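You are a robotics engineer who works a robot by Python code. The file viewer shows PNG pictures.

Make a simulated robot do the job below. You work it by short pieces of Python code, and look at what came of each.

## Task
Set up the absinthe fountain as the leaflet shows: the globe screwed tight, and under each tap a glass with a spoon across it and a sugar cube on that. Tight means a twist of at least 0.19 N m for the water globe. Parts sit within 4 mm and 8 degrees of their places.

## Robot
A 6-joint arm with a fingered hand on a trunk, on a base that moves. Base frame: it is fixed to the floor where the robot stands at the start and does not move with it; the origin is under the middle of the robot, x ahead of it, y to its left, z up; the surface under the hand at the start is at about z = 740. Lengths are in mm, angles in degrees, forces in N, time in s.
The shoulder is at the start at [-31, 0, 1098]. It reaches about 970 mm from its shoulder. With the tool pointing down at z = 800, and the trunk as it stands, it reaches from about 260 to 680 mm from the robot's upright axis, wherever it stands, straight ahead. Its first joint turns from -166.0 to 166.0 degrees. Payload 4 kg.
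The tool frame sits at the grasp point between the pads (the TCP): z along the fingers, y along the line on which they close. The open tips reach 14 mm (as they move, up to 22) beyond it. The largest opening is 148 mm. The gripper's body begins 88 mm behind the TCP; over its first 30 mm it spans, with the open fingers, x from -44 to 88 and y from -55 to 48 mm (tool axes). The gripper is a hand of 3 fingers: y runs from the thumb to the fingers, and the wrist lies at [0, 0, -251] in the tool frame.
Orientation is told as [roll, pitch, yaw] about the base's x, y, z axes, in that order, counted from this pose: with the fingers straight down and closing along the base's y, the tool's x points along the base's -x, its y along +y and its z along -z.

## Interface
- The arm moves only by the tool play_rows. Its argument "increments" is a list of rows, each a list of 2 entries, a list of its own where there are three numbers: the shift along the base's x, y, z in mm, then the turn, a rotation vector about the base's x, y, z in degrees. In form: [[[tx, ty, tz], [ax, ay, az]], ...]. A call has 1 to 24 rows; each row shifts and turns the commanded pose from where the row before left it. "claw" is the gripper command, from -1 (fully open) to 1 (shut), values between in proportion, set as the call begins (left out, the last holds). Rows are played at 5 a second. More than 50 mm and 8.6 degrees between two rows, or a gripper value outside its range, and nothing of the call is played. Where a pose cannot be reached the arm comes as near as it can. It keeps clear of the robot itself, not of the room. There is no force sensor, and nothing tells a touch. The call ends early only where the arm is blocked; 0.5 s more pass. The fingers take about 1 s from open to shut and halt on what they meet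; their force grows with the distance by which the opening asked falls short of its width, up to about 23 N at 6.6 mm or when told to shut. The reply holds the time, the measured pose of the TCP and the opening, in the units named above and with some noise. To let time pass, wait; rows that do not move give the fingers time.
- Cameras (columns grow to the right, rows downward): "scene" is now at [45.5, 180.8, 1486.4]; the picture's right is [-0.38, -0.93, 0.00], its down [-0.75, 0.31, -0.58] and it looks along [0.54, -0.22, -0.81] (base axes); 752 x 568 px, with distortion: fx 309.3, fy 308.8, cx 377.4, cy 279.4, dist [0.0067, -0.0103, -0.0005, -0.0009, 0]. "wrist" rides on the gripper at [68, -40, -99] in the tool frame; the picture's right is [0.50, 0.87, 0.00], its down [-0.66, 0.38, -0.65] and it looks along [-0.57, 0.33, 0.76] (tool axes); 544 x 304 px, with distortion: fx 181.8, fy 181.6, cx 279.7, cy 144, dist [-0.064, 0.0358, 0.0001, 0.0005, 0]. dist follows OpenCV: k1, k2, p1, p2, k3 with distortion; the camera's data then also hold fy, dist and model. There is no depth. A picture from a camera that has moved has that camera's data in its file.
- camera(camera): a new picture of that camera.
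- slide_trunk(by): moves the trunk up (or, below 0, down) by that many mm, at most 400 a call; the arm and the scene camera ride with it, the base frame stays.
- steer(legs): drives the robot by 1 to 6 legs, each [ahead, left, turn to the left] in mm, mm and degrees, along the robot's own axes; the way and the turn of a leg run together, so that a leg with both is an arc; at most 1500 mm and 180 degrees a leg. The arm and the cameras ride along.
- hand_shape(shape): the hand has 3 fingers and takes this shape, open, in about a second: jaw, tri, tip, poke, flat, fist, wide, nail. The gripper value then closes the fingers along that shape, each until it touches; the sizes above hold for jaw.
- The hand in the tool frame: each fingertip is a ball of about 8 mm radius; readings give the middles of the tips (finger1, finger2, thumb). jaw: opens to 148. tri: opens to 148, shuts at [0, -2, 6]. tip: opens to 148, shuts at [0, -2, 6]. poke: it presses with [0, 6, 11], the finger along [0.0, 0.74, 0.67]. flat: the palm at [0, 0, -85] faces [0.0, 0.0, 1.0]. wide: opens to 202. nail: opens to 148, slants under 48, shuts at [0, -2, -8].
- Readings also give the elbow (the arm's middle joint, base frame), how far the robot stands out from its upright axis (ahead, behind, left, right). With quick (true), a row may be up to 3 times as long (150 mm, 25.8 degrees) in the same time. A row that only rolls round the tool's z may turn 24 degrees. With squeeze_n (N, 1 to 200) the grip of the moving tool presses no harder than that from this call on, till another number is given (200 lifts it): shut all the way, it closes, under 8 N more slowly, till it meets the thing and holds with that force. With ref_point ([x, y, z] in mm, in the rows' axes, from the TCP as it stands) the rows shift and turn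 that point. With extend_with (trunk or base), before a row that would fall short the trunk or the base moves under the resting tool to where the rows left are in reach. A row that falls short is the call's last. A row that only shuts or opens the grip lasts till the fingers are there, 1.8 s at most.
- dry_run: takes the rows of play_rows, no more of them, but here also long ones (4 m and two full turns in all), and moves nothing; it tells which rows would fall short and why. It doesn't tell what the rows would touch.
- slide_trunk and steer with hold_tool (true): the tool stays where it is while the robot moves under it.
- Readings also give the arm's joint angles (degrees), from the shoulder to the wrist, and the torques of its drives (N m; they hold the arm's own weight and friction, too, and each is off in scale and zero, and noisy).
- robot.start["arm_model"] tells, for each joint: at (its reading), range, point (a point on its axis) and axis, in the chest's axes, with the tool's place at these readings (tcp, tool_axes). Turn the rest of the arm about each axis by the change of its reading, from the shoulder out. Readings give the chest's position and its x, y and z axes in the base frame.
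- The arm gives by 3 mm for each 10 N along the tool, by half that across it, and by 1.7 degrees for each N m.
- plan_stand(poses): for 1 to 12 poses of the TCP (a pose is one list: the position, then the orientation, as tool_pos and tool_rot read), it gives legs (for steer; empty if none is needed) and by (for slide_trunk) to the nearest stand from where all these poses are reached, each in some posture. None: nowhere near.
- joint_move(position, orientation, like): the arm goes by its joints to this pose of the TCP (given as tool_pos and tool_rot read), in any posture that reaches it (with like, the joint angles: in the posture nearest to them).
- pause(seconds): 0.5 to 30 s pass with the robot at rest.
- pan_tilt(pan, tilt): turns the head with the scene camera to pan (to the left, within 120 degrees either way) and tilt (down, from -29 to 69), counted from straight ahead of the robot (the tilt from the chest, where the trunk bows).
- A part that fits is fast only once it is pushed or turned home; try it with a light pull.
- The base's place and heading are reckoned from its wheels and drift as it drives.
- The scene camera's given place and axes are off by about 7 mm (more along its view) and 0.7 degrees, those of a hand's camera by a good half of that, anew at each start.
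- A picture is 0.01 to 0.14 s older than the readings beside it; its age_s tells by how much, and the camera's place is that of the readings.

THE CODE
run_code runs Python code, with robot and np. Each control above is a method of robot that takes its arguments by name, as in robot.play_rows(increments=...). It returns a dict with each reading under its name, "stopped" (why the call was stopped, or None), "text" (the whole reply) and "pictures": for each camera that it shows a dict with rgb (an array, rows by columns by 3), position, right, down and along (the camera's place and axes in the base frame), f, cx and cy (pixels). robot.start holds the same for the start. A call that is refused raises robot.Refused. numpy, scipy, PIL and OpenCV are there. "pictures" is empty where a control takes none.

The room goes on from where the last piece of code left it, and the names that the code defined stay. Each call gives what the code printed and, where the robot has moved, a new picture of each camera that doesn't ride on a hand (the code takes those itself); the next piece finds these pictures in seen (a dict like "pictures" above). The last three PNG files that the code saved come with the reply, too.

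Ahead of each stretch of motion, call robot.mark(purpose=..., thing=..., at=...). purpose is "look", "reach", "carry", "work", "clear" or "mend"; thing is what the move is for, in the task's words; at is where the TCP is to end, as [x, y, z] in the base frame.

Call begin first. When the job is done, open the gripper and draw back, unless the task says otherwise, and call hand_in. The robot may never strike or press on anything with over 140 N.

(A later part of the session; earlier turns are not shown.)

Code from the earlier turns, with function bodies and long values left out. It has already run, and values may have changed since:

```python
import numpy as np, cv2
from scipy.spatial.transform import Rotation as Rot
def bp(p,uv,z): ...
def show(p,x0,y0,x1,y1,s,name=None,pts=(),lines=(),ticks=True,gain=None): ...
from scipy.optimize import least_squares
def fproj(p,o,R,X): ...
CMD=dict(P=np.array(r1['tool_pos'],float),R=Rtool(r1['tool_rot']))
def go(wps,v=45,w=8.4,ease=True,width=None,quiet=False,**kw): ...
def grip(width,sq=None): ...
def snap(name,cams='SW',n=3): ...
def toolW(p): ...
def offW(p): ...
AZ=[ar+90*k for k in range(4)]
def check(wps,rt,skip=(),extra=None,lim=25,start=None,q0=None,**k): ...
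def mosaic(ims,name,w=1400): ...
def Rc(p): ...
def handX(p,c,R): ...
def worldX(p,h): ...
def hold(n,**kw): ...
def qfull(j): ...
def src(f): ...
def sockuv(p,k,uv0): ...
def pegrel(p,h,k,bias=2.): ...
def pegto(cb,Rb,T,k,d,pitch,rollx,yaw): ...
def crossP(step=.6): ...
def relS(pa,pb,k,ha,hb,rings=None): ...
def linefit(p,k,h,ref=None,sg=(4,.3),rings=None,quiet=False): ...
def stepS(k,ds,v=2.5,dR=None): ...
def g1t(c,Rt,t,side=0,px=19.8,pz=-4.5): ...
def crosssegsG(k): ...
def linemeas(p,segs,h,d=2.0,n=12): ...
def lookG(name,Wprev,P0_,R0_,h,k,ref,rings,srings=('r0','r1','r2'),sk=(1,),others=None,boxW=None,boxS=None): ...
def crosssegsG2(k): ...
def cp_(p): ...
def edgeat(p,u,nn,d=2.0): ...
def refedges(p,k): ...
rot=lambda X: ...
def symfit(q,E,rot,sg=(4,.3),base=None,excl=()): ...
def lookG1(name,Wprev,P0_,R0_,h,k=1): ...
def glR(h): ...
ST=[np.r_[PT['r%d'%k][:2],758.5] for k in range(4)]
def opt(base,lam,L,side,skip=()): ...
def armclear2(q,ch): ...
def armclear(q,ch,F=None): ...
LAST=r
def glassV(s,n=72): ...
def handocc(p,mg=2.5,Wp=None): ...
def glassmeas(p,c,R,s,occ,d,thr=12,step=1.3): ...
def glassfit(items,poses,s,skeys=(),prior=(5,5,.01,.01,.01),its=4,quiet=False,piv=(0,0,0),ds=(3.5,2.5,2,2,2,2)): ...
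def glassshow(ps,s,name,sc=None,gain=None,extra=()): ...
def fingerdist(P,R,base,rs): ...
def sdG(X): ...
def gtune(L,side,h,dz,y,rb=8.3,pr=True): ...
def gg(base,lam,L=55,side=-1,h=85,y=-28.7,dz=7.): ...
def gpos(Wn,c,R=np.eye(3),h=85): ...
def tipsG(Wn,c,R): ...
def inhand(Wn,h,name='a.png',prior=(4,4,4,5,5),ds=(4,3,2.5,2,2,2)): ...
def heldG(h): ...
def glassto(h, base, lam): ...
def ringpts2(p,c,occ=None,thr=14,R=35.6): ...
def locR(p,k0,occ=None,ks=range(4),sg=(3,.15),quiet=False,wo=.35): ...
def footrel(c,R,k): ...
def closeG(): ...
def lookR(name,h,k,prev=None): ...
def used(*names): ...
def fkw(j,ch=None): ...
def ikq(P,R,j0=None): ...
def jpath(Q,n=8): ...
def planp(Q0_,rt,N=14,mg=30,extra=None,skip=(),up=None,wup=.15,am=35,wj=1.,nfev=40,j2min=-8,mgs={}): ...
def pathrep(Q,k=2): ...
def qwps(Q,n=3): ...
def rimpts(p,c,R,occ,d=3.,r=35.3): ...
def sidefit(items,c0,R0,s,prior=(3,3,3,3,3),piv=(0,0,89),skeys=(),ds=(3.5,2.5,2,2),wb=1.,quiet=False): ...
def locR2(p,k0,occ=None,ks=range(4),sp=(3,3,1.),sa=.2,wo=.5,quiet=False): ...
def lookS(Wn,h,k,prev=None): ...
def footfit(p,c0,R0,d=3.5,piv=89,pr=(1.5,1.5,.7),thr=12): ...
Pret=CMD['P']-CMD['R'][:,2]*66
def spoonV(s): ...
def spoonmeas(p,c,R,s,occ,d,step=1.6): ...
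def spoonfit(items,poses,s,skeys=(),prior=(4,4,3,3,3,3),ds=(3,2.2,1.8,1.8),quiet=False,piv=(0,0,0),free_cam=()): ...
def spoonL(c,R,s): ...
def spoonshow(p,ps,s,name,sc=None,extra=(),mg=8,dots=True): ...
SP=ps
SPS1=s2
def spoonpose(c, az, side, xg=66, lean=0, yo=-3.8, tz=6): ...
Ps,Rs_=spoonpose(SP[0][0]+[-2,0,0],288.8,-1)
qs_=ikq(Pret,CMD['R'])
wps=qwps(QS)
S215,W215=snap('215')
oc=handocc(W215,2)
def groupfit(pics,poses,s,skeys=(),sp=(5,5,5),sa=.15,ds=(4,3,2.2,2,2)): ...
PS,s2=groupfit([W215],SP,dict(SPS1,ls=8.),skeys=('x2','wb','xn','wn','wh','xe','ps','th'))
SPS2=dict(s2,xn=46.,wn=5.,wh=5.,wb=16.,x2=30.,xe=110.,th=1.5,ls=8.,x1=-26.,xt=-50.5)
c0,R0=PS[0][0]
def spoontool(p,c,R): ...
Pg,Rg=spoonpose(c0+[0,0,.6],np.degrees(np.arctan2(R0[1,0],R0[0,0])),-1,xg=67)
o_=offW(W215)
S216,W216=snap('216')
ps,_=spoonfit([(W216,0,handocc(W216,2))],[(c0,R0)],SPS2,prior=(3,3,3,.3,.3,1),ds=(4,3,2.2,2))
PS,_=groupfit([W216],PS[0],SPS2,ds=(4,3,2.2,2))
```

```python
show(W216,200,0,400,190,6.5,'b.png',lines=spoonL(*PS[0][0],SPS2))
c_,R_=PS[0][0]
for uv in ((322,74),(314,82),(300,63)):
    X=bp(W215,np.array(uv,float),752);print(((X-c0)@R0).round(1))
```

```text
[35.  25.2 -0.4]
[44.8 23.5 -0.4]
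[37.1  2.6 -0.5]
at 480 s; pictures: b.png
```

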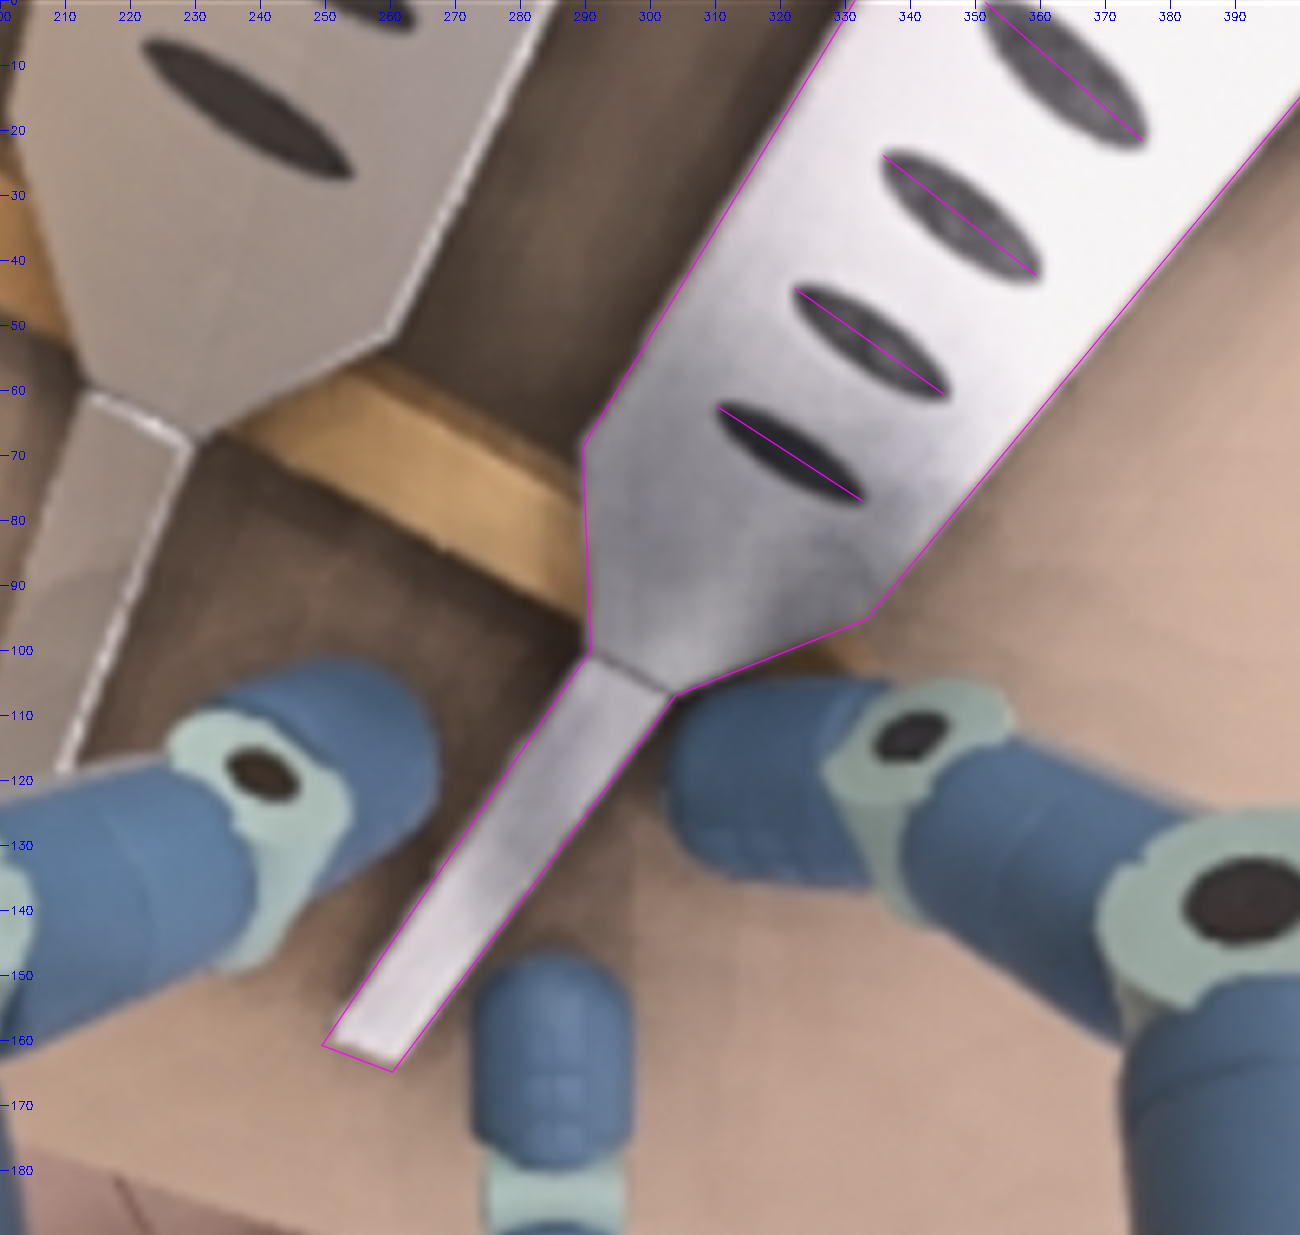

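```python
go([(CMD['P']+R0[:,0]*5.2+[0,0,.2],CMD['R'])],v=5,ease=False)
W217=snap('217','W')
PS,_=groupfit([W217],PS[0],SPS2,ds=(3,2.2,2));k,g=spoontool(W217,*PS[0][0])
hS0=handX(W217,*PS[0][0])
if abs(g[2]-6)<1.6 and abs(g[1]+3.8)<1.6:
    hold(1,claw=1,squeeze_n=10);hold(3)
    W218=snap('218','W')
    ps,_=spoonfit([(W218,0,handocc(W218,2))],[worldX(W218,hS0)],SPS2,prior=(2,2,2,4,2,2),ds=(4,3,2.2,2),piv=(70,0,0));print(spoonfit.x.round(2));spoontool(W218,*ps[0])
    spoonshow(W218,ps,SPS2,'a.png',sc=5,mg=30)
```

```text
t 481.2 pos [794.5, -501.2, 759.8] rot [0.0, 0.1, -71.0] err [ 3.  -1.6  0.6] [0.05 0.01 0.09] w 32.1  
  tips [[21.5, 10.4, 5.7], [-19.9, 12.4, 6.1], [-0.1, -24.4, 6.8]] q [53.0, 52.8, 0.0, 84.6, 11.8, 37.7, -45.2] tau [1.84, -18.74, -0.21, -4.27, 0.13, 0.16, -0.09]
rms 0.71 [ 0.26  0.1  -0.31 -0.08  0.36  0.1 ] [0.03 0.03 0.06] {}
grip at x=72.7 of spoon; handle at tool y -4.6 z 7.4; yaw 0.1 pitch(blade down+) 0.1 roll 0.3
t 482.5 pos [794.7, -500.0, 759.5] rot [-0.1, 0.0, -71.0] err [ 3.2 -0.4  0.3] [-0.08  0.07  0.09] w 12.7  
  tips [[11.7, 8.1, 5.3], [-8.7, 6.1, 7.1], [-0.3, -18.1, 5.6]] q [52.9, 53.0, 0.0, 84.7, 11.4, 37.4, -44.8] tau [2.83, -21.49, -0.06, -4.81, 0.02, 0.05, -0.04]
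t 483.4 pos [794.6, -499.9, 759.3] rot [-0.1, 0.0, -71.0] err [ 3.1 -0.3  0.1] [-0.08  0.07  0.09] w 12.4  
  tips [[6.5, 4.6, 4.1], [-5.9, 5.5, 3.5], [0.1, -16.1, 5.8]] q [52.9, 53.0, 0.0, 84.7, 11.4, 37.4, -44.8] tau [3.06, -21.76, -0.22, -4.87, -0.03, 0.08, -0.07]
 n [('W218', 0, 216, 15)] rms 0.51 sd [0.05 0.08 0.18 0.65 0.22 0.09]
[ 0.18  0.97  1.83  1.96  0.69 -0.9 ]
grip at x=72.5 of spoon; handle at tool y -3.7 z 5.6; yaw 1.0 pitch(blade down+) -0.6 roll -1.6
at 483 s; pictures: scene, a.png
```

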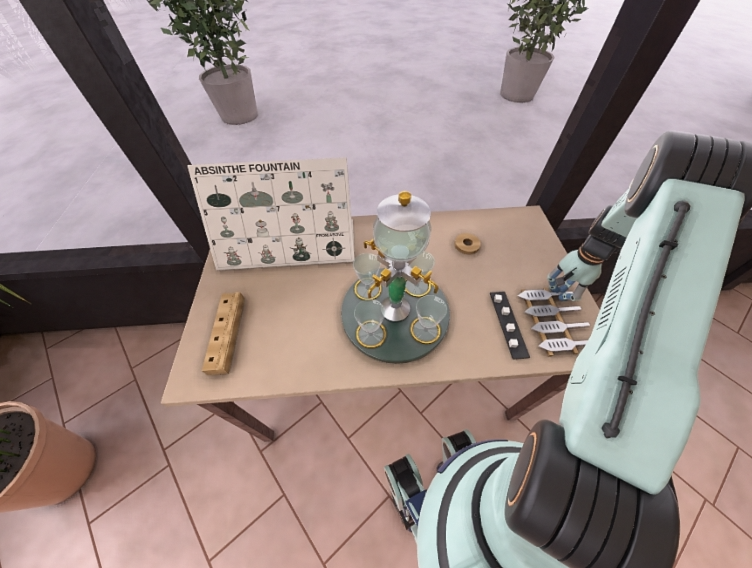

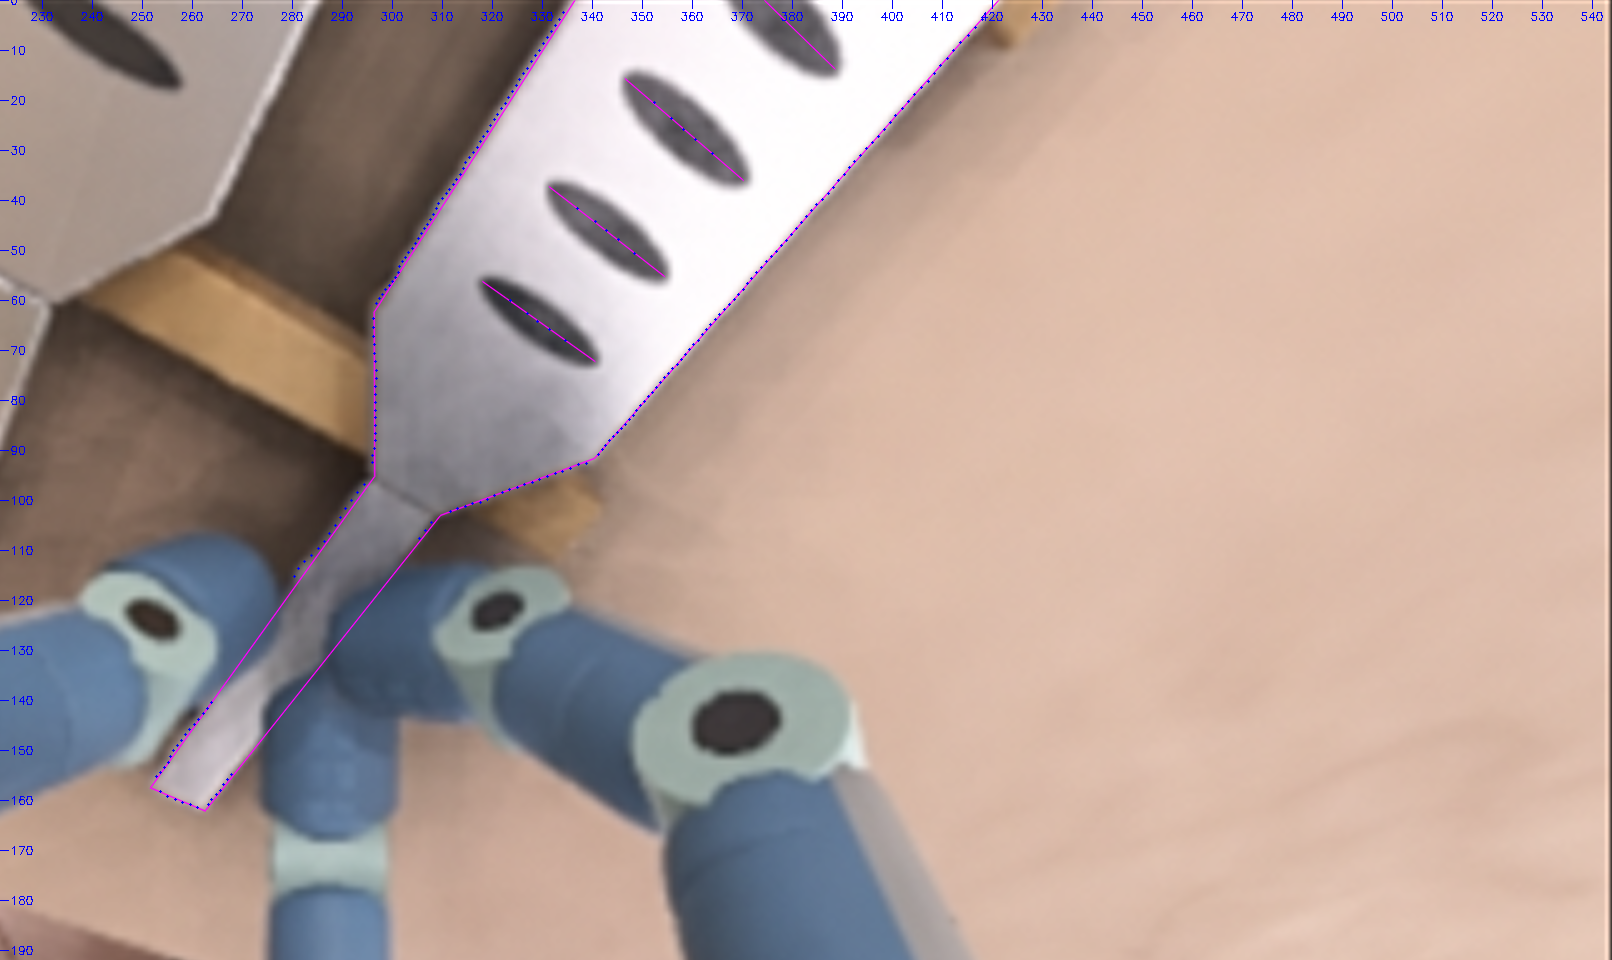

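```python
S218=snap('218','S')
oc=handocc(W218,2)
ps,s_=spoonfit([(W217,0,handocc(W217,2))],[worldX(W217,hS0)],SPS2,prior=(3,3,.3,.2,.2,2),skeys=('wb','wh','xe','ps','x2','xn','th','zh'),ds=(2.2,2,2),piv=(70,0,0));print(spoonfit.x.round(2));spoontool(W217,*ps[0]);SPS3=s_
hS0=handX(W217,*ps[0])
ps,_=spoonfit([(W218,0,oc)],[worldX(W218,hS0)],SPS3,prior=(5,5,5,15,8,5),ds=(4,3,2.2,2),piv=(70,0,0));print(spoonfit.x.round(2));spoontool(W218,*ps[0])
print(LAST['fingertips'])
a=show(W217,225,85,345,185,7,None);b=show(W218,225,85,345,185,7,None);mosaic([a,b],'a.png')
a=show(S216,510,265,600,320,9,None);b=show(S218,510,265,600,320,9,None);mosaic([a,b],'b.png')
```

```text
n [('W217', 0, 252, 15)] rms 0.38 sd [0.07 0.16 0.3  0.2  0.25 0.12]
[-0.05  0.29  0.01 -0.    0.14  0.1   0.31  0.15 -0.03  0.05  0.3   0.5  -2.34 -0.2 ]
grip at x=72.8 of spoon; handle at tool y -4.4 z 7.4; yaw 0.0 pitch(blade down+) -0.1 roll 0.4
 n [('W218', 0, 215, 15)] rms 0.55 sd [0.05 0.08 0.2  0.62 0.24 0.08]
[ 0.15  0.53  2.37  3.98 -0.69 -1.48]
grip at x=72.6 of spoon; handle at tool y -3.9 z 5.0; yaw 1.5 pitch(blade down+) 0.6 roll -3.6
[[6.5, 4.6, 4.1], [-5.9, 5.5, 3.5], [0.1, -16.1, 5.8]]
at 483 s; pictures: a.png, b.png
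```

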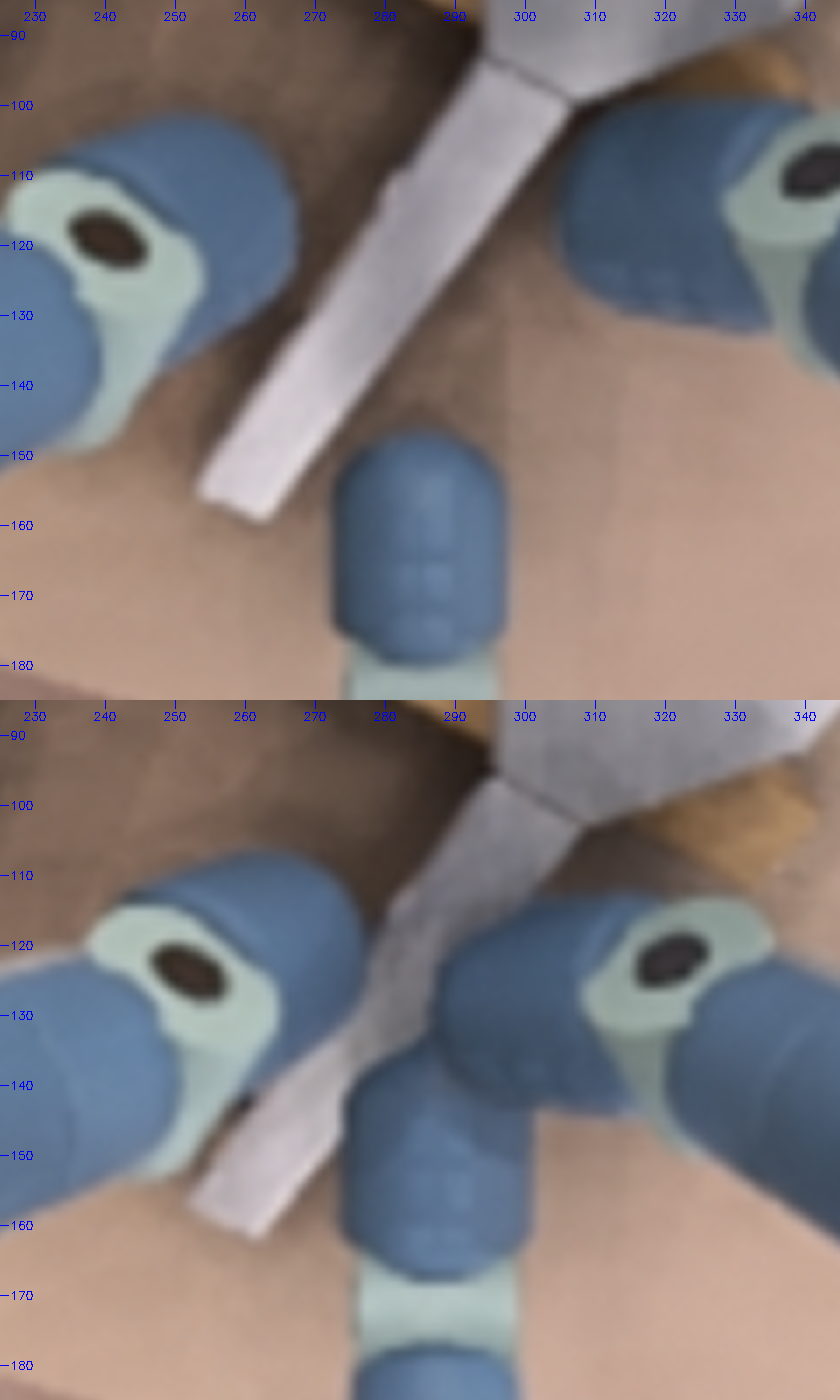

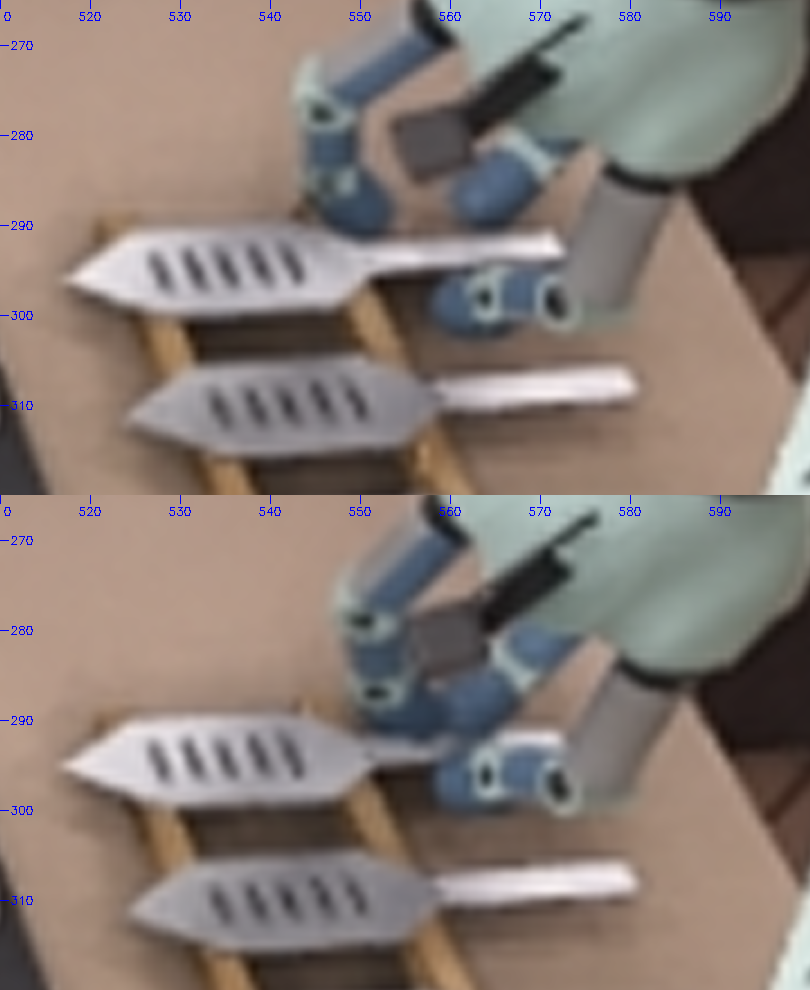

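```python
hS1=handX(W218,*ps[0])
robot.mark(purpose='carry',thing='spoon',at=spoonpose(ST[3]+[0,0,117],AZ[3],-1,xg=72.6)[0].round(0).tolist())
go([(CMD['P']+[0,0,16],CMD['R'])],v=8,ease=False)
S219,W219=snap('219')
ps,_=spoonfit([(W219,0,handocc(W219,2))],[worldX(W219,hS1)],SPS3,prior=(5,5,5,15,8,5),ds=(5,4,3,2.2,2),piv=(70,0,0));print(spoonfit.x.round(2));spoontool(W219,*ps[0])
show(W219,200,0,440,185,5,'a.png',lines=spoonL(*ps[0],SPS3));show(S219,510,265,600,320,11,'b.png',lines=spoonL(*ps[0],SPS3))
```

```text
t 484.3 pos [792.8, -499.1, 775.9] rot [-0.1, 0.0, -71.0] err [1.3 0.5 0.7] [-0.08  0.07  0.09] w 11.3  
  tips [[6.0, 4.3, 3.4], [-6.6, 4.1, 5.1], [1.3, -17.1, 5.9]] q [53.1, 51.1, 0.0, 85.5, 11.1, 38.6, -44.7] tau [3.39, -20.79, -0.05, -5.23, -0.06, 0.1, -0.11]
 n [('W219', 0, 142, 15)] rms 1.31 sd [0.09 0.1  0.35 1.92 0.31 0.09]
[ 0.94  0.97 -6.29 11.2   0.89  1.29]
grip at x=71.6 of spoon; handle at tool y -2.5 z 11.2; yaw 0.1 pitch(blade down+) -0.1 roll -14.8
at 484 s; pictures: scene, a.png, b.png
```

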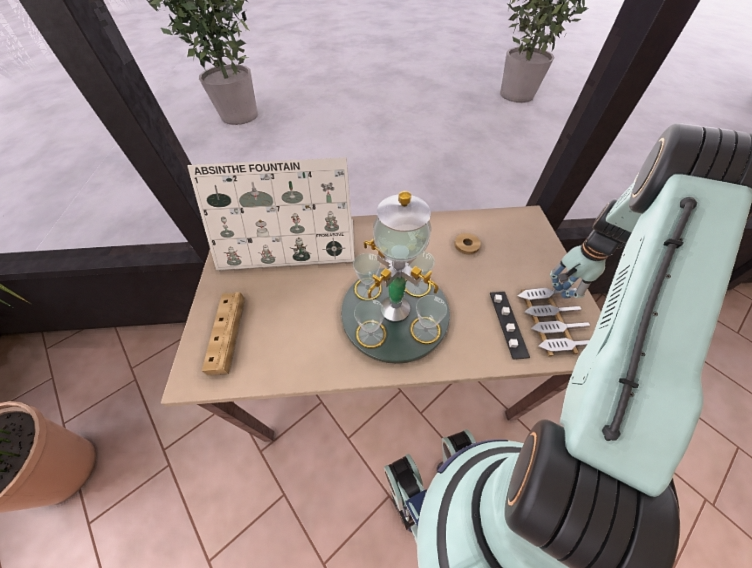

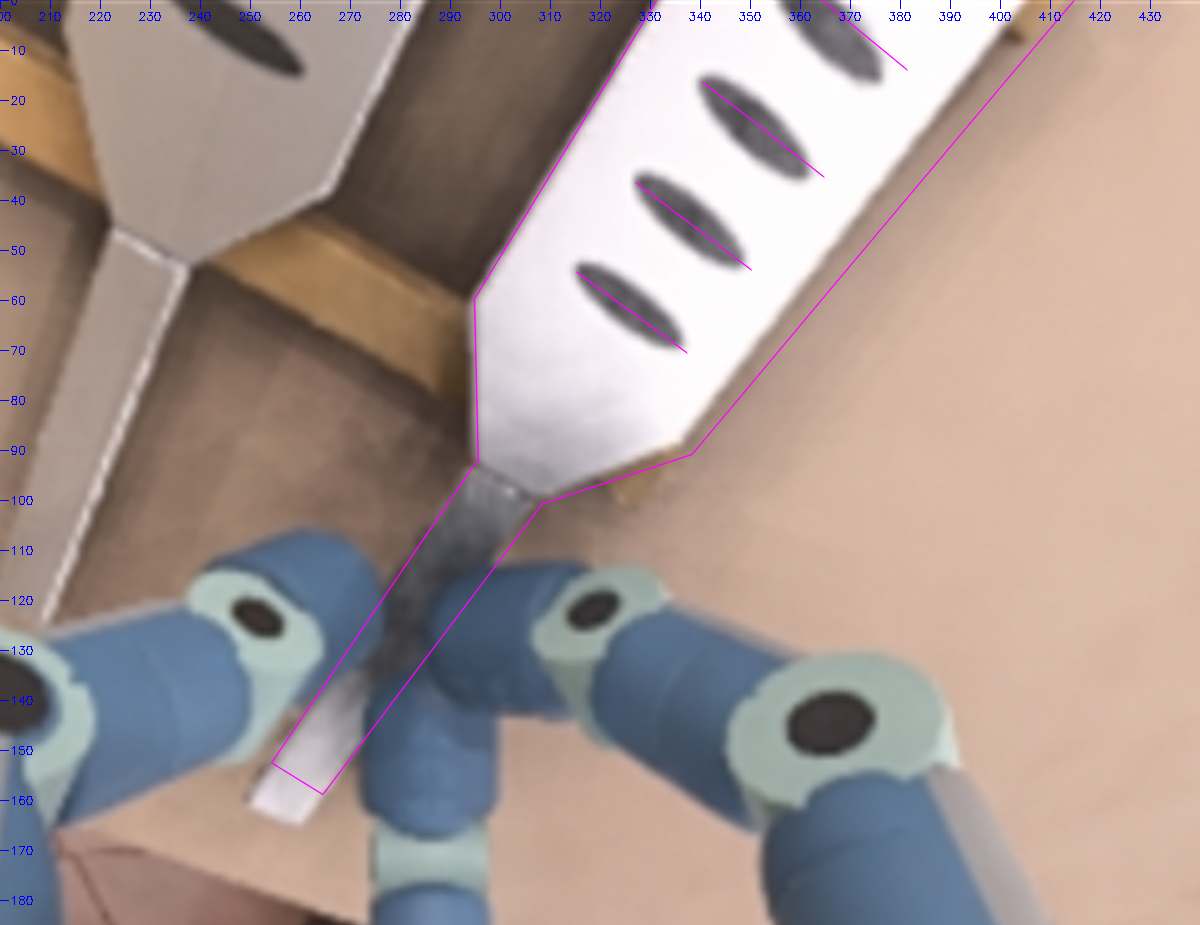

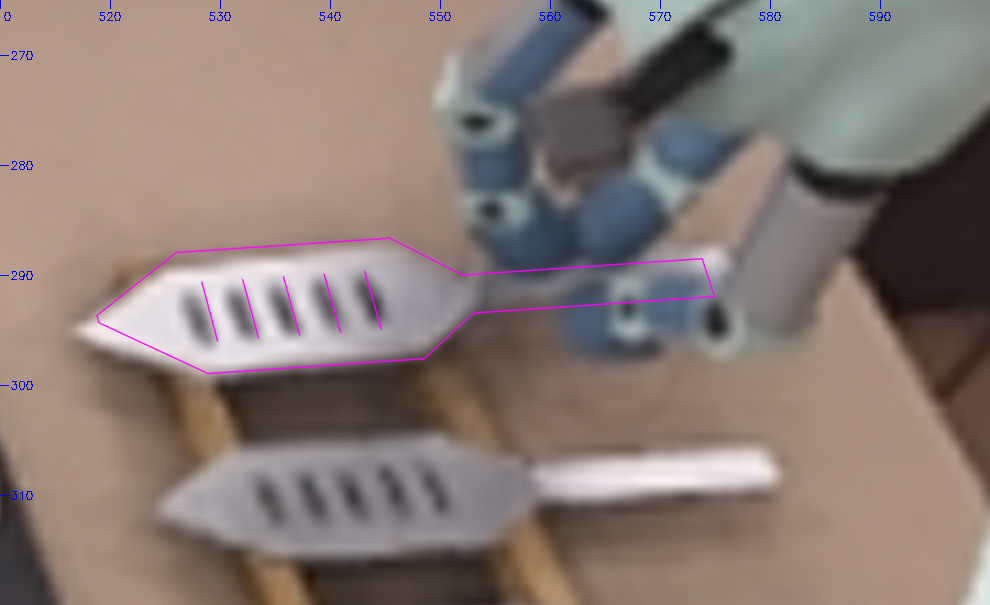

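```python
c_,R_=worldX(W219,hS1);g_=c_+R_@[72,0,0];R2=R_@Rot.from_euler('y',-8,degrees=True).as_matrix()
ps,_=spoonfit([(W219,0,handocc(W219,2))],[(g_-R2@[72,0,0],R2)],SPS3,prior=(5,5,5,15,8,5),ds=(5,4,3,2.2,2),piv=(70,0,0));print(spoonfit.x.round(2));spoontool(W219,*ps[0])
c_,R_=ps[0];print([round((c_+R_@[x,0,0])[2],1) for x in (-50,-30,0,40,72,110)])
show(W219,200,0,440,185,5,'a.png',lines=spoonL(*ps[0],SPS3));show(S219,510,265,600,320,11,'b.png',lines=spoonL(*ps[0],SPS3))
print(robot.start['text'][:3000])
```

```text
n [('W219', 0, 207, 15)] rms 0.62 sd [0.06 0.07 0.2  0.53 0.26 0.1 ]
[ 0.26 -0.7  -0.53 -4.25  0.51 -0.25]
grip at x=72.3 of spoon; handle at tool y -4.6 z 5.5; yaw 2.3 pitch(blade down+) 8.0 roll 0.5
[np.float64(752.4), np.float64(755.2), np.float64(759.5), np.float64(765.1), np.float64(769.6), np.float64(775.0)]
clock: 0.0
tool_pos: [418.9, 68.1, 1060.6]
tool_rot: [-0.1, 0.0, 0.1]
width: 147.9
shape: jaw
fingertips: [[70.8, 41.8, 5.5], [-71.3, 41.5, 6.3], [0.9, -81.7, 6.6]]
joint angles: [-9.5, 6.5, 0.0, 104.4, -1.7, 60.3, -79.8]
joint torques: [0.03, -13.13, -0.78, -6.84, -0.11, 0.1, -0.08]
elbow: [102.5, 10.3, 1447.6]
trunk travel left (down, up): [-250.0, 67.0]
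robot x, y, heading: [0.8, -2.9, -0.1]
stands out: [501.0, 293.0, 353.0, 260.0]
chest position: [-60.1, -0.6, 1103.0]
chest axes: [[0.988, 0.0, -0.1541], [0.0, 1.0, 0.0], [0.1541, 0.0, 0.988]]
head pan, tilt: [-22.2, 54.4]
at 484 s; pictures: a.png, b.png
```

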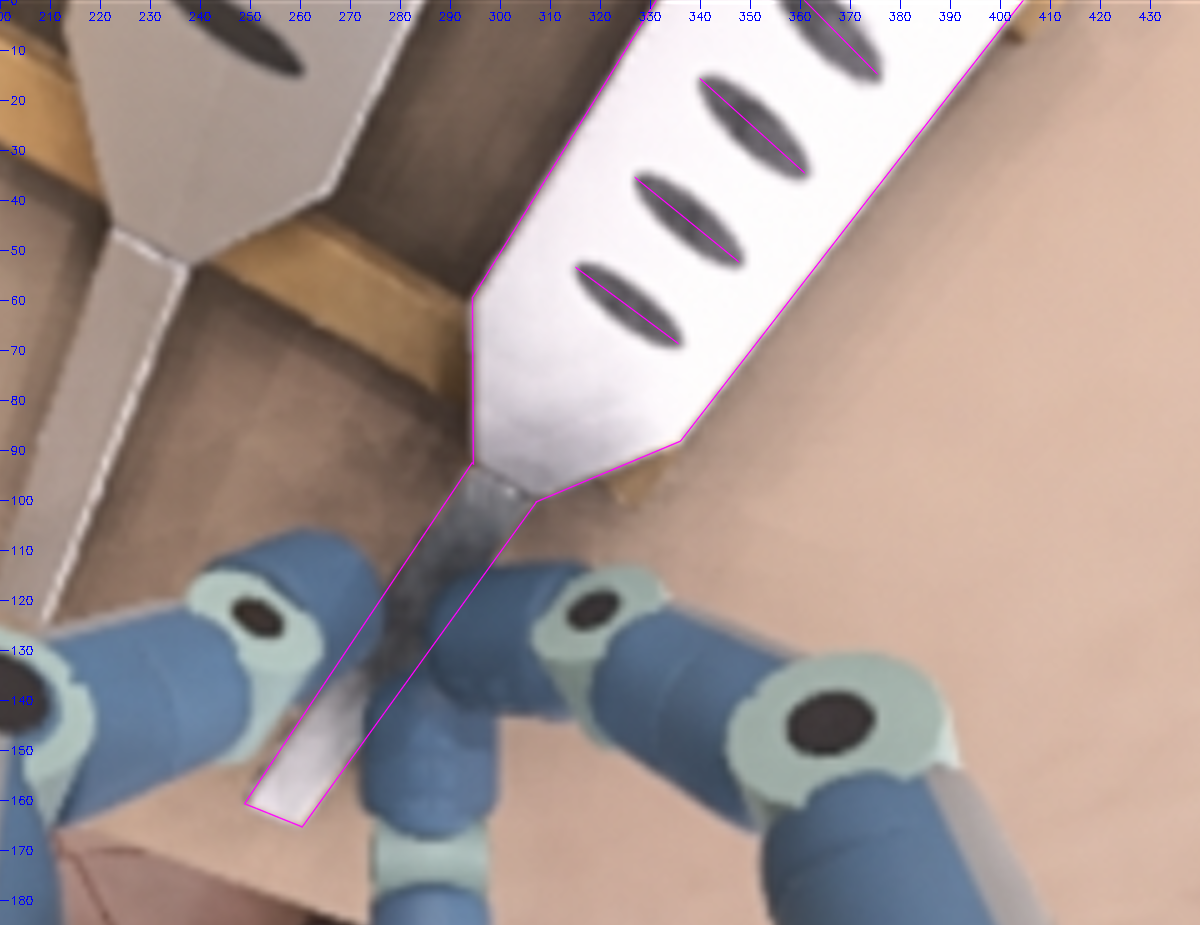

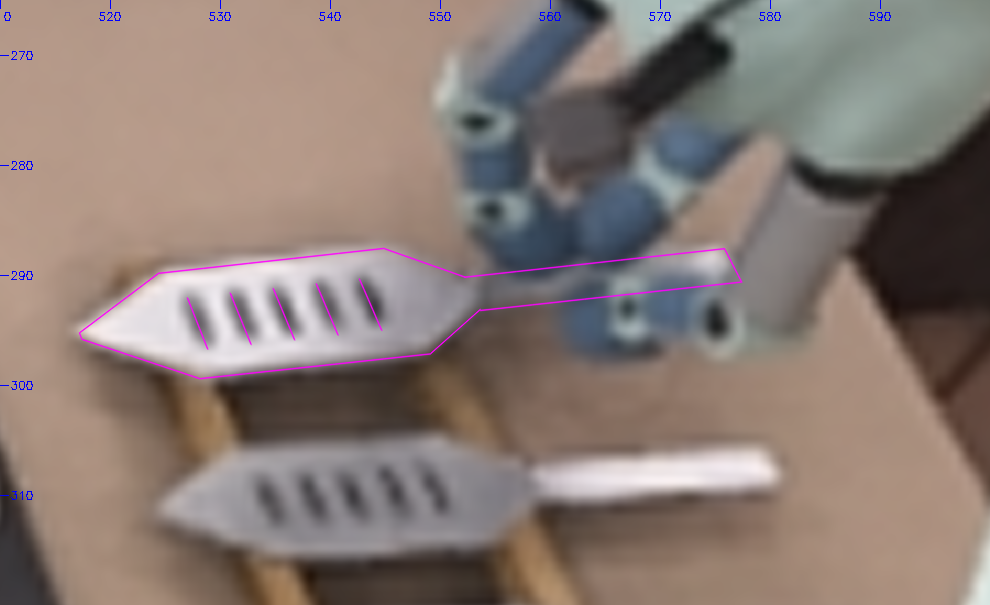

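```python
robot.mark(purpose='mend',thing='spoon',at=(CMD['P']-[0,0,19]).round(0).tolist())
go([(CMD['P']-[0,0,17],CMD['R'])],v=8,ease=False)
grip(24,200)
W220=snap('220','W')
ps,_=spoonfit([(W220,0,handocc(W220,2))],[(PS[0][0][0],PS[0][0][1])],SPS3,prior=(4,4,1.5,.3,.3,3),ds=(5,4,3,2.2,2),piv=(70,0,0));print(spoonfit.x.round(2));spoontool(W220,*ps[0])
show(W220,200,0,440,185,5,'a.png',lines=spoonL(*ps[0],SPS3))
```

```text
t 485.4 pos [793.9, -500.3, 759.8] rot [0.0, 0.0, -71.1] err [ 2.4 -0.7  1.6] [-0.04 -0.03 -0.01] w 11.3  
  tips [[5.9, 2.3, 2.8], [-6.2, 2.0, 4.0], [0.3, -12.1, 4.2]] q [53.0, 53.0, 0.0, 84.7, 11.5, 37.5, -45.0] tau [2.62, -20.1, -0.31, -4.48, -0.07, 0.01, -0.03]
t 486.6 pos [793.2, -502.3, 757.3] rot [-0.1, 0.0, -71.0] err [ 1.7 -2.7 -0.9] [-0.08  0.07  0.09] w 24.4  
  tips [[17.0, 10.0, 6.4], [-16.9, 10.4, 6.1], [-1.0, -20.3, 5.4]] q [53.0, 53.1, 0.0, 84.8, 11.5, 37.4, -45.0] tau [3.34, -22.0, -0.55, -5.18, -0.04, 0.07, -0.04]
 n [('W220', 0, 236, 15)] rms 0.39 sd [0.04 0.06 0.14 0.27 0.14 0.06]
[ 0.25 -1.68  0.4  -0.15  0.07 -0.08]
grip at x=73.3 of spoon; handle at tool y -4.4 z 4.6; yaw 0.2 pitch(blade down+) -0.2 roll 0.1
at 487 s; pictures: scene, a.png
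```

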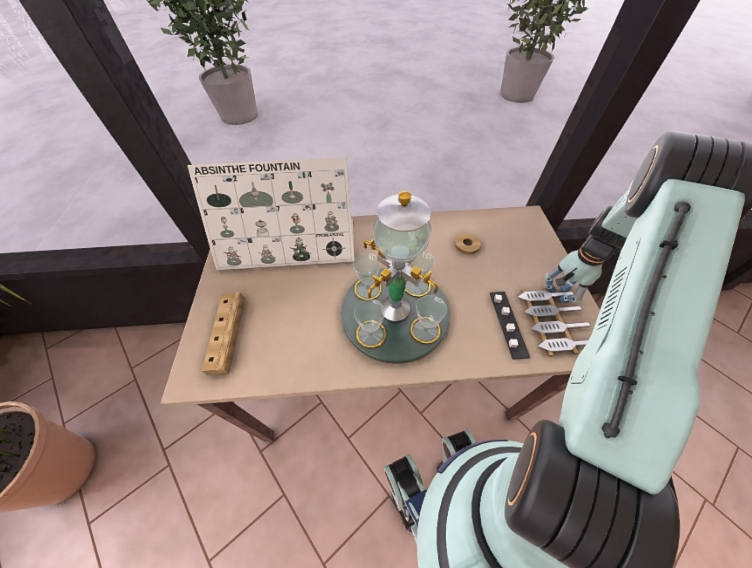

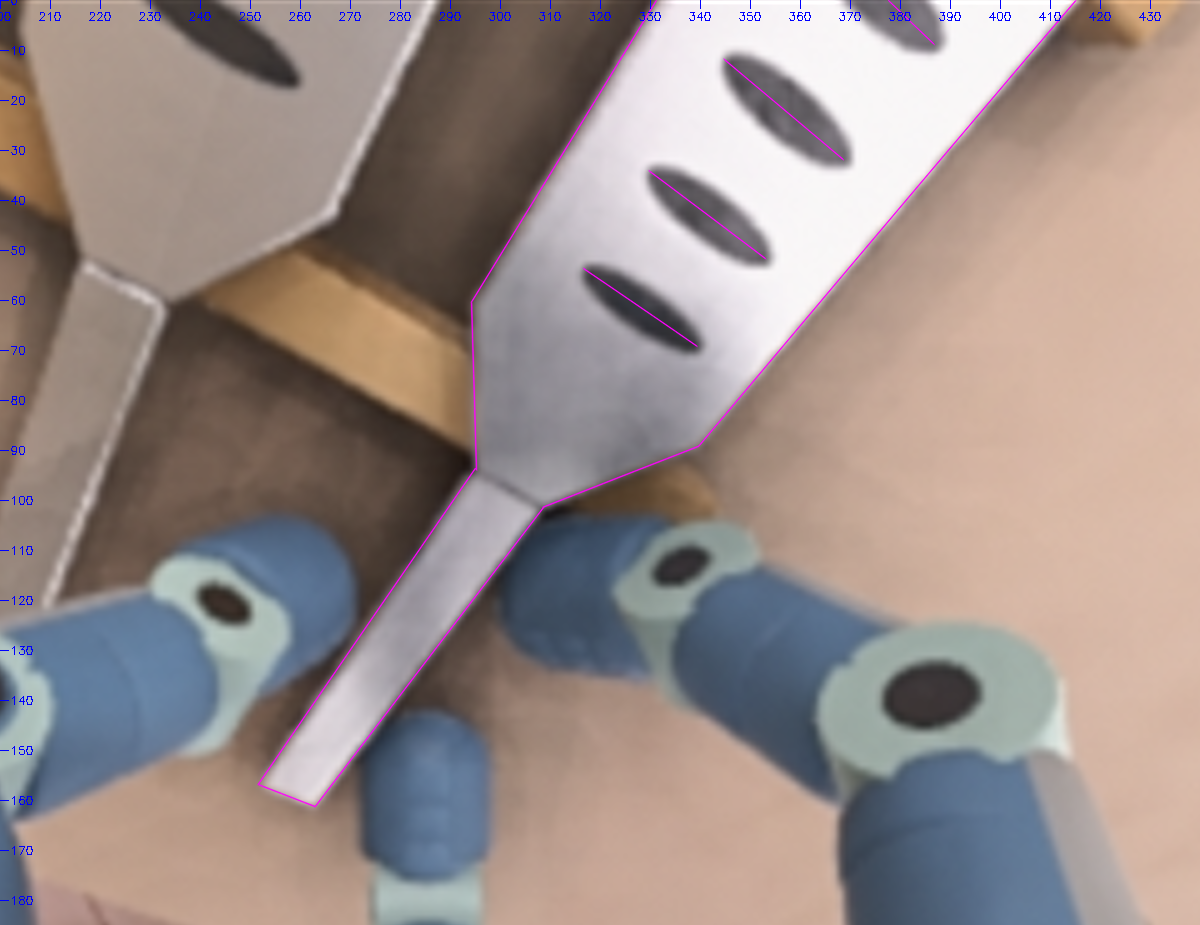

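```python
c_,R_=ps[0];azs=np.degrees(np.arctan2(R_[1,0],R_[0,0]))
Pg,Rg=spoonpose(c_,azs,-1,xg=70.3,lean=-2.5,yo=-3.4,tz=4.9);o_=offW(W220);print(Pg-o_-CMD['P'])
go([(Pg-o_,Rg)],v=3,w=2.5,ease=False,width=24)
hS0=(Rg.T@(c_-Pg),Rg.T@R_)
grip(9,10);hold(2)
W221=snap('221','W')
ps,_=spoonfit([(W221,0,handocc(W221,2))],[worldX(W221,hS0)],SPS3,prior=(3,3,3,6,4,3),ds=(5,4,3,2.2,2),piv=(70,0,0));print(spoonfit.x.round(2));spoontool(W221,*ps[0])
show(W221,200,0,440,185,5,'a.png',lines=spoonL(*ps[0],SPS3))
```

```text
[-1.95  2.75  0.43]
t 487.4 pos [791.7, -496.9, 759.2] rot [-0.3, -2.4, -71.5] err [ 2.2 -0.1  0.6] [-0.01  0.28 -0.22] w 23.8  
  tips [[16.0, 9.5, 4.9], [-16.9, 10.4, 6.1], [-1.0, -20.3, 5.4]] q [51.9, 52.0, 0.0, 86.9, 8.5, 34.8, -41.0] tau [2.87, -21.05, -0.67, -4.97, -0.08, 0.16, -0.16]
t 489.2 pos [790.8, -498.1, 759.6] rot [-0.3, -2.3, -71.5] err [ 1.3 -1.3  1. ] [ 0.08  0.32 -0.22] w 16.1  
  tips [[5.4, 5.1, 2.1], [-6.0, 5.5, 3.1], [0.1, -14.1, 5.0]] q [52.0, 52.1, 0.0, 86.7, 8.6, 34.9, -41.3] tau [3.12, -20.7, -0.06, -4.82, -0.02, 0.03, -0.09]
t 489.7 pos [790.8, -498.1, 759.6] rot [-0.3, -2.3, -71.5] err [ 1.3 -1.3  1. ] [ 0.08  0.32 -0.22] w 16.1  
  tips [[5.4, 5.1, 2.1], [-6.0, 5.5, 3.1], [0.1, -14.1, 5.0]] q [52.0, 52.1, 0.0, 86.7, 8.6, 34.9, -41.3] tau [3.4, -20.92, -0.38, -4.89, -0.19, -0.05, -0.12]
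 n [('W221', 0, 220, 19)] rms 0.80 sd [0.06 0.12 0.23 0.26 0.23 0.17]
[  1.     1.62  -1.56 -14.03   8.55   1.03]
grip at x=69.4 of spoon; handle at tool y -1.8 z 6.5; yaw 0.1 pitch(blade down+) -11.2 roll 14.1
at 490 s; pictures: scene, a.png
```

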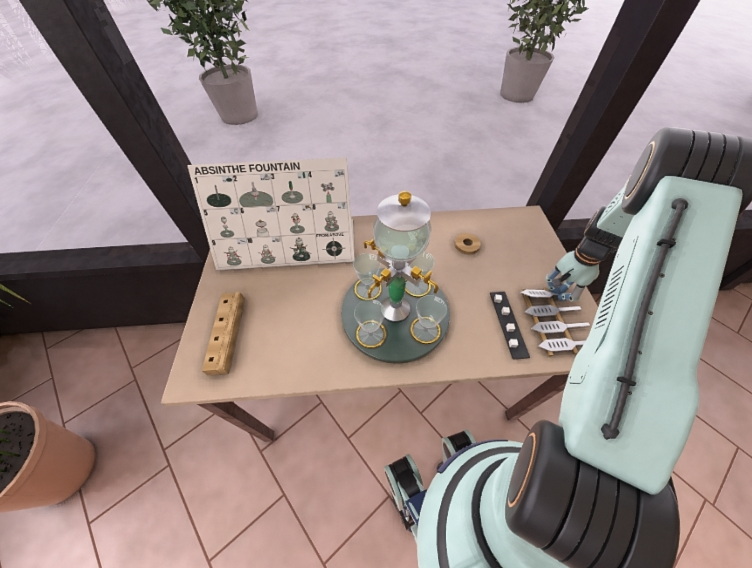

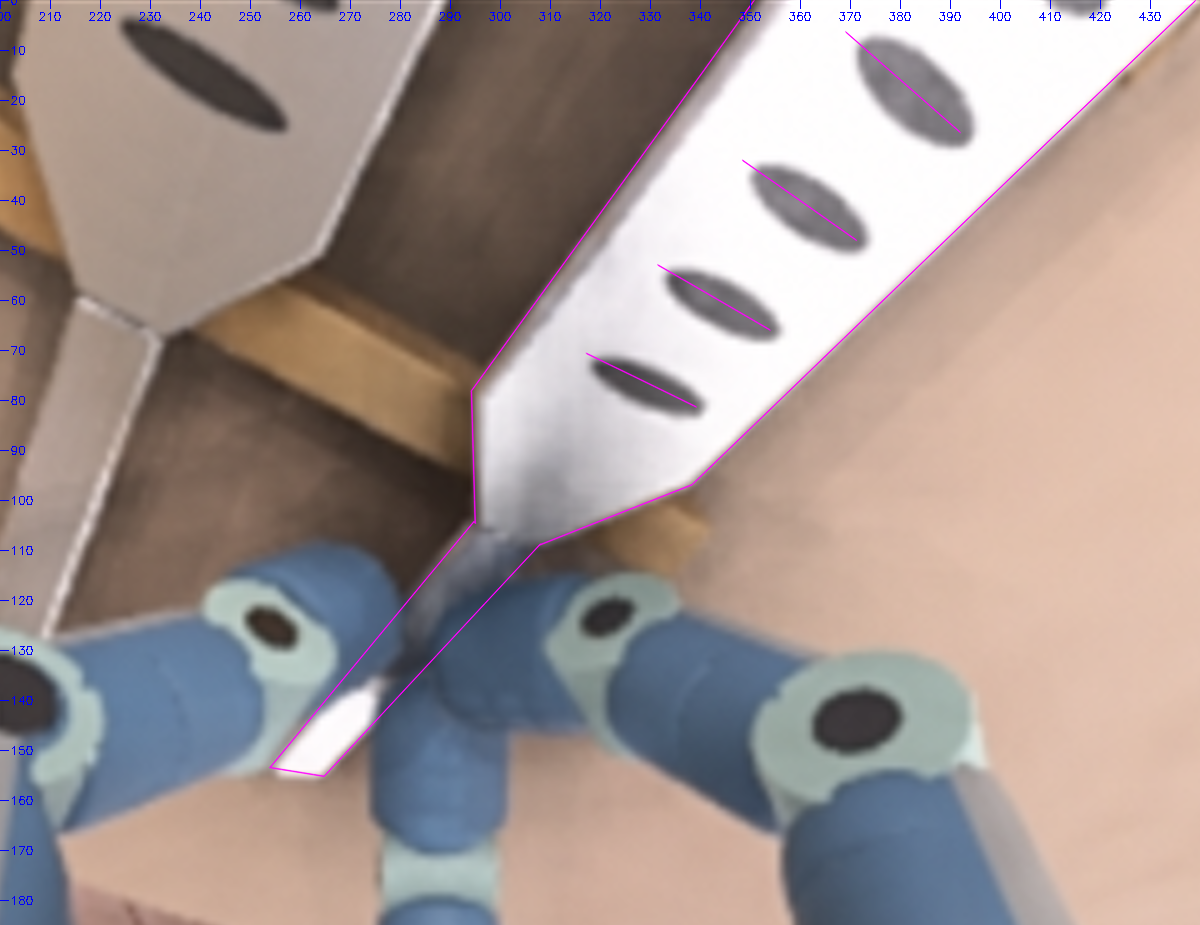

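```python
go([(CMD['P']+[0,0,3.5],CMD['R'])],v=4,ease=False)
grip(25,200)
W222=snap('222','W')
ps,_=spoonfit([(W222,0,handocc(W222,2))],[(c_,R_)],SPS3,prior=(4,4,1.5,.3,.3,3),ds=(6,4,3,2.2,2),piv=(70,0,0));print(spoonfit.x.round(2));spoontool(W222,*ps[0])
show(W222,200,0,440,185,5,'a.png',lines=spoonL(*ps[0],SPS3))
```

```text
t 490.4 pos [790.9, -497.4, 761.7] rot [-0.4, -2.5, -71.6] err [ 1.4 -0.6 -0.4] [-0.14  0.35 -0.32] w 15.3  
  tips [[5.5, 6.4, 1.6], [-6.0, 5.5, 3.1], [0.2, -13.3, 4.1]] q [52.0, 51.7, 0.0, 86.9, 8.4, 35.1, -41.1] tau [2.54, -21.25, -0.34, -4.77, -0.13, 0.09, -0.06]
t 491.2 pos [790.9, -497.4, 761.5] rot [-0.4, -2.5, -71.6] err [ 1.4 -0.6 -0.6] [-0.14  0.35 -0.32] w 24.0  
  tips [[17.6, 10.0, 5.9], [-17.4, 10.4, 6.3], [0.4, -19.9, 5.9]] q [52.0, 51.7, 0.0, 86.9, 8.4, 35.1, -41.1] tau [3.32, -21.2, -0.62, -4.82, -0.1, 0.06, -0.07]
 n [('W222', 0, 229, 15)] rms 0.41 sd [0.05 0.07 0.16 0.26 0.14 0.07]
[ 0.15  0.64 -0.37 -0.08  0.11 -0.08]
grip at x=70.6 of spoon; handle at tool y -3.0 z 7.9; yaw -0.3 pitch(blade down+) -2.6 roll 0.0
at 491 s; pictures: scene, a.png
```

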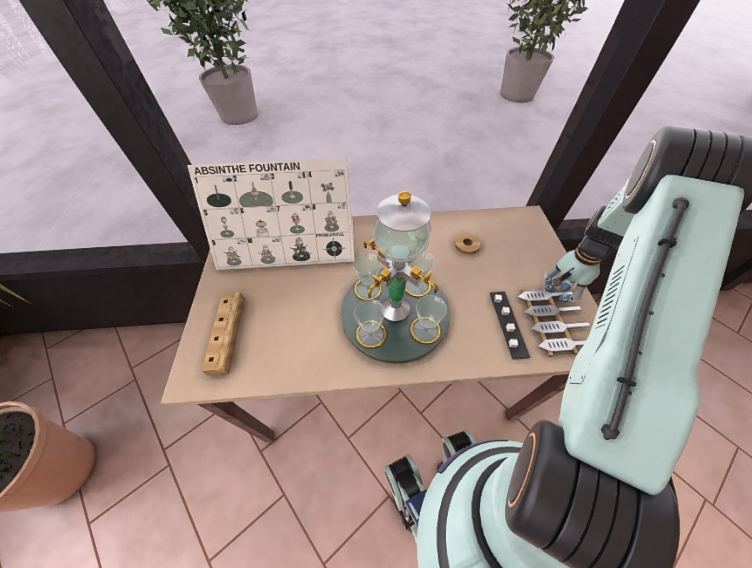

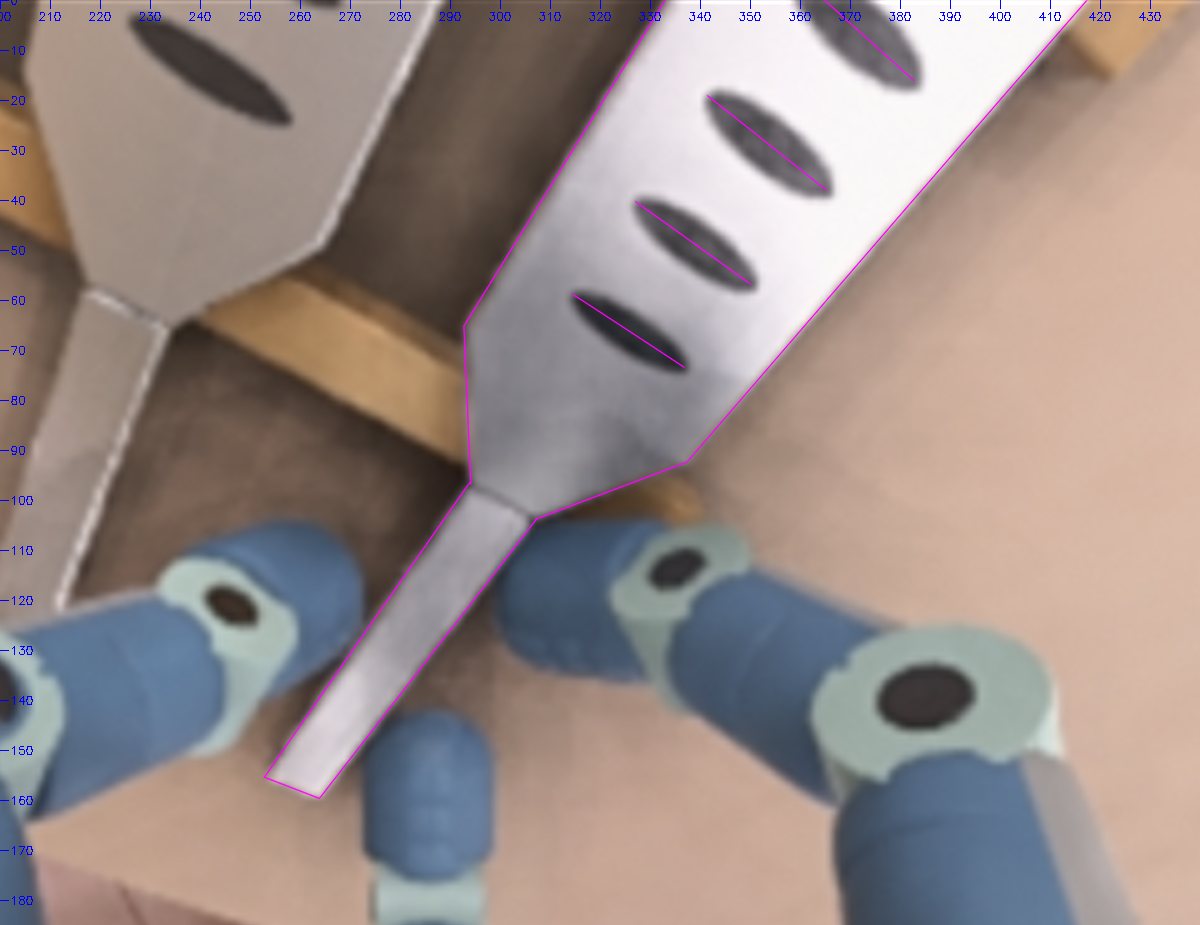

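```python
c_,R_=ps[0];azs=np.degrees(np.arctan2(R_[1,0],R_[0,0]))
Pg,Rg=spoonpose(c_,azs,-1,xg=75,lean=-4,yo=-8.5,tz=4.8);o_=offW(W222);d_=Pg-o_-CMD['P'];print(d_,o_)
go([(CMD['P']+R_[:,0]*4.5,CMD['R']),(Pg-o_-[0,0,.6],Rg)],v=3.5,w=2.5,ease=False,width=36)
W223=snap('223','W')
ps,_=spoonfit([(W223,0,handocc(W223,2))],[(c_,R_)],SPS3,prior=(4,4,2,.3,.3,3),ds=(5,4,3,2.2,2),piv=(70,0,0));print(spoonfit.x.round(2));spoontool(W223,*ps[0])
show(W223,200,0,440,185,5,'a.png',lines=spoonL(*ps[0],SPS3))
```

```text
[ 6.63 -2.43 -2.86] [ 2.04 -0.62 -0.78]
t 492.4 pos [797.5, -501.0, 758.5] rot [0.1, -3.7, -71.5] err [ 1.4 -1.8 -0.1] [ 0.29 -0.01 -0.2 ] w 35.1  
  tips [[21.1, 12.2, 4.8], [-22.3, 12.4, 6.3], [0.1, -25.9, 6.0]] q [51.7, 52.3, 0.0, 86.3, 7.1, 34.0, -39.7] tau [2.41, -20.2, -0.21, -5.19, 0.0, 0.01, -0.02]
 n [('W223', 0, 272, 13)] rms 0.40 sd [0.05 0.05 0.14 0.25 0.13 0.06]
[-0.17 -0.25 -0.7   0.01  0.02 -0.01]
grip at x=75.1 of spoon; handle at tool y -8.0 z 5.0; yaw -0.2 pitch(blade down+) -3.8 roll 0.4
at 492 s; pictures: scene, a.png
```

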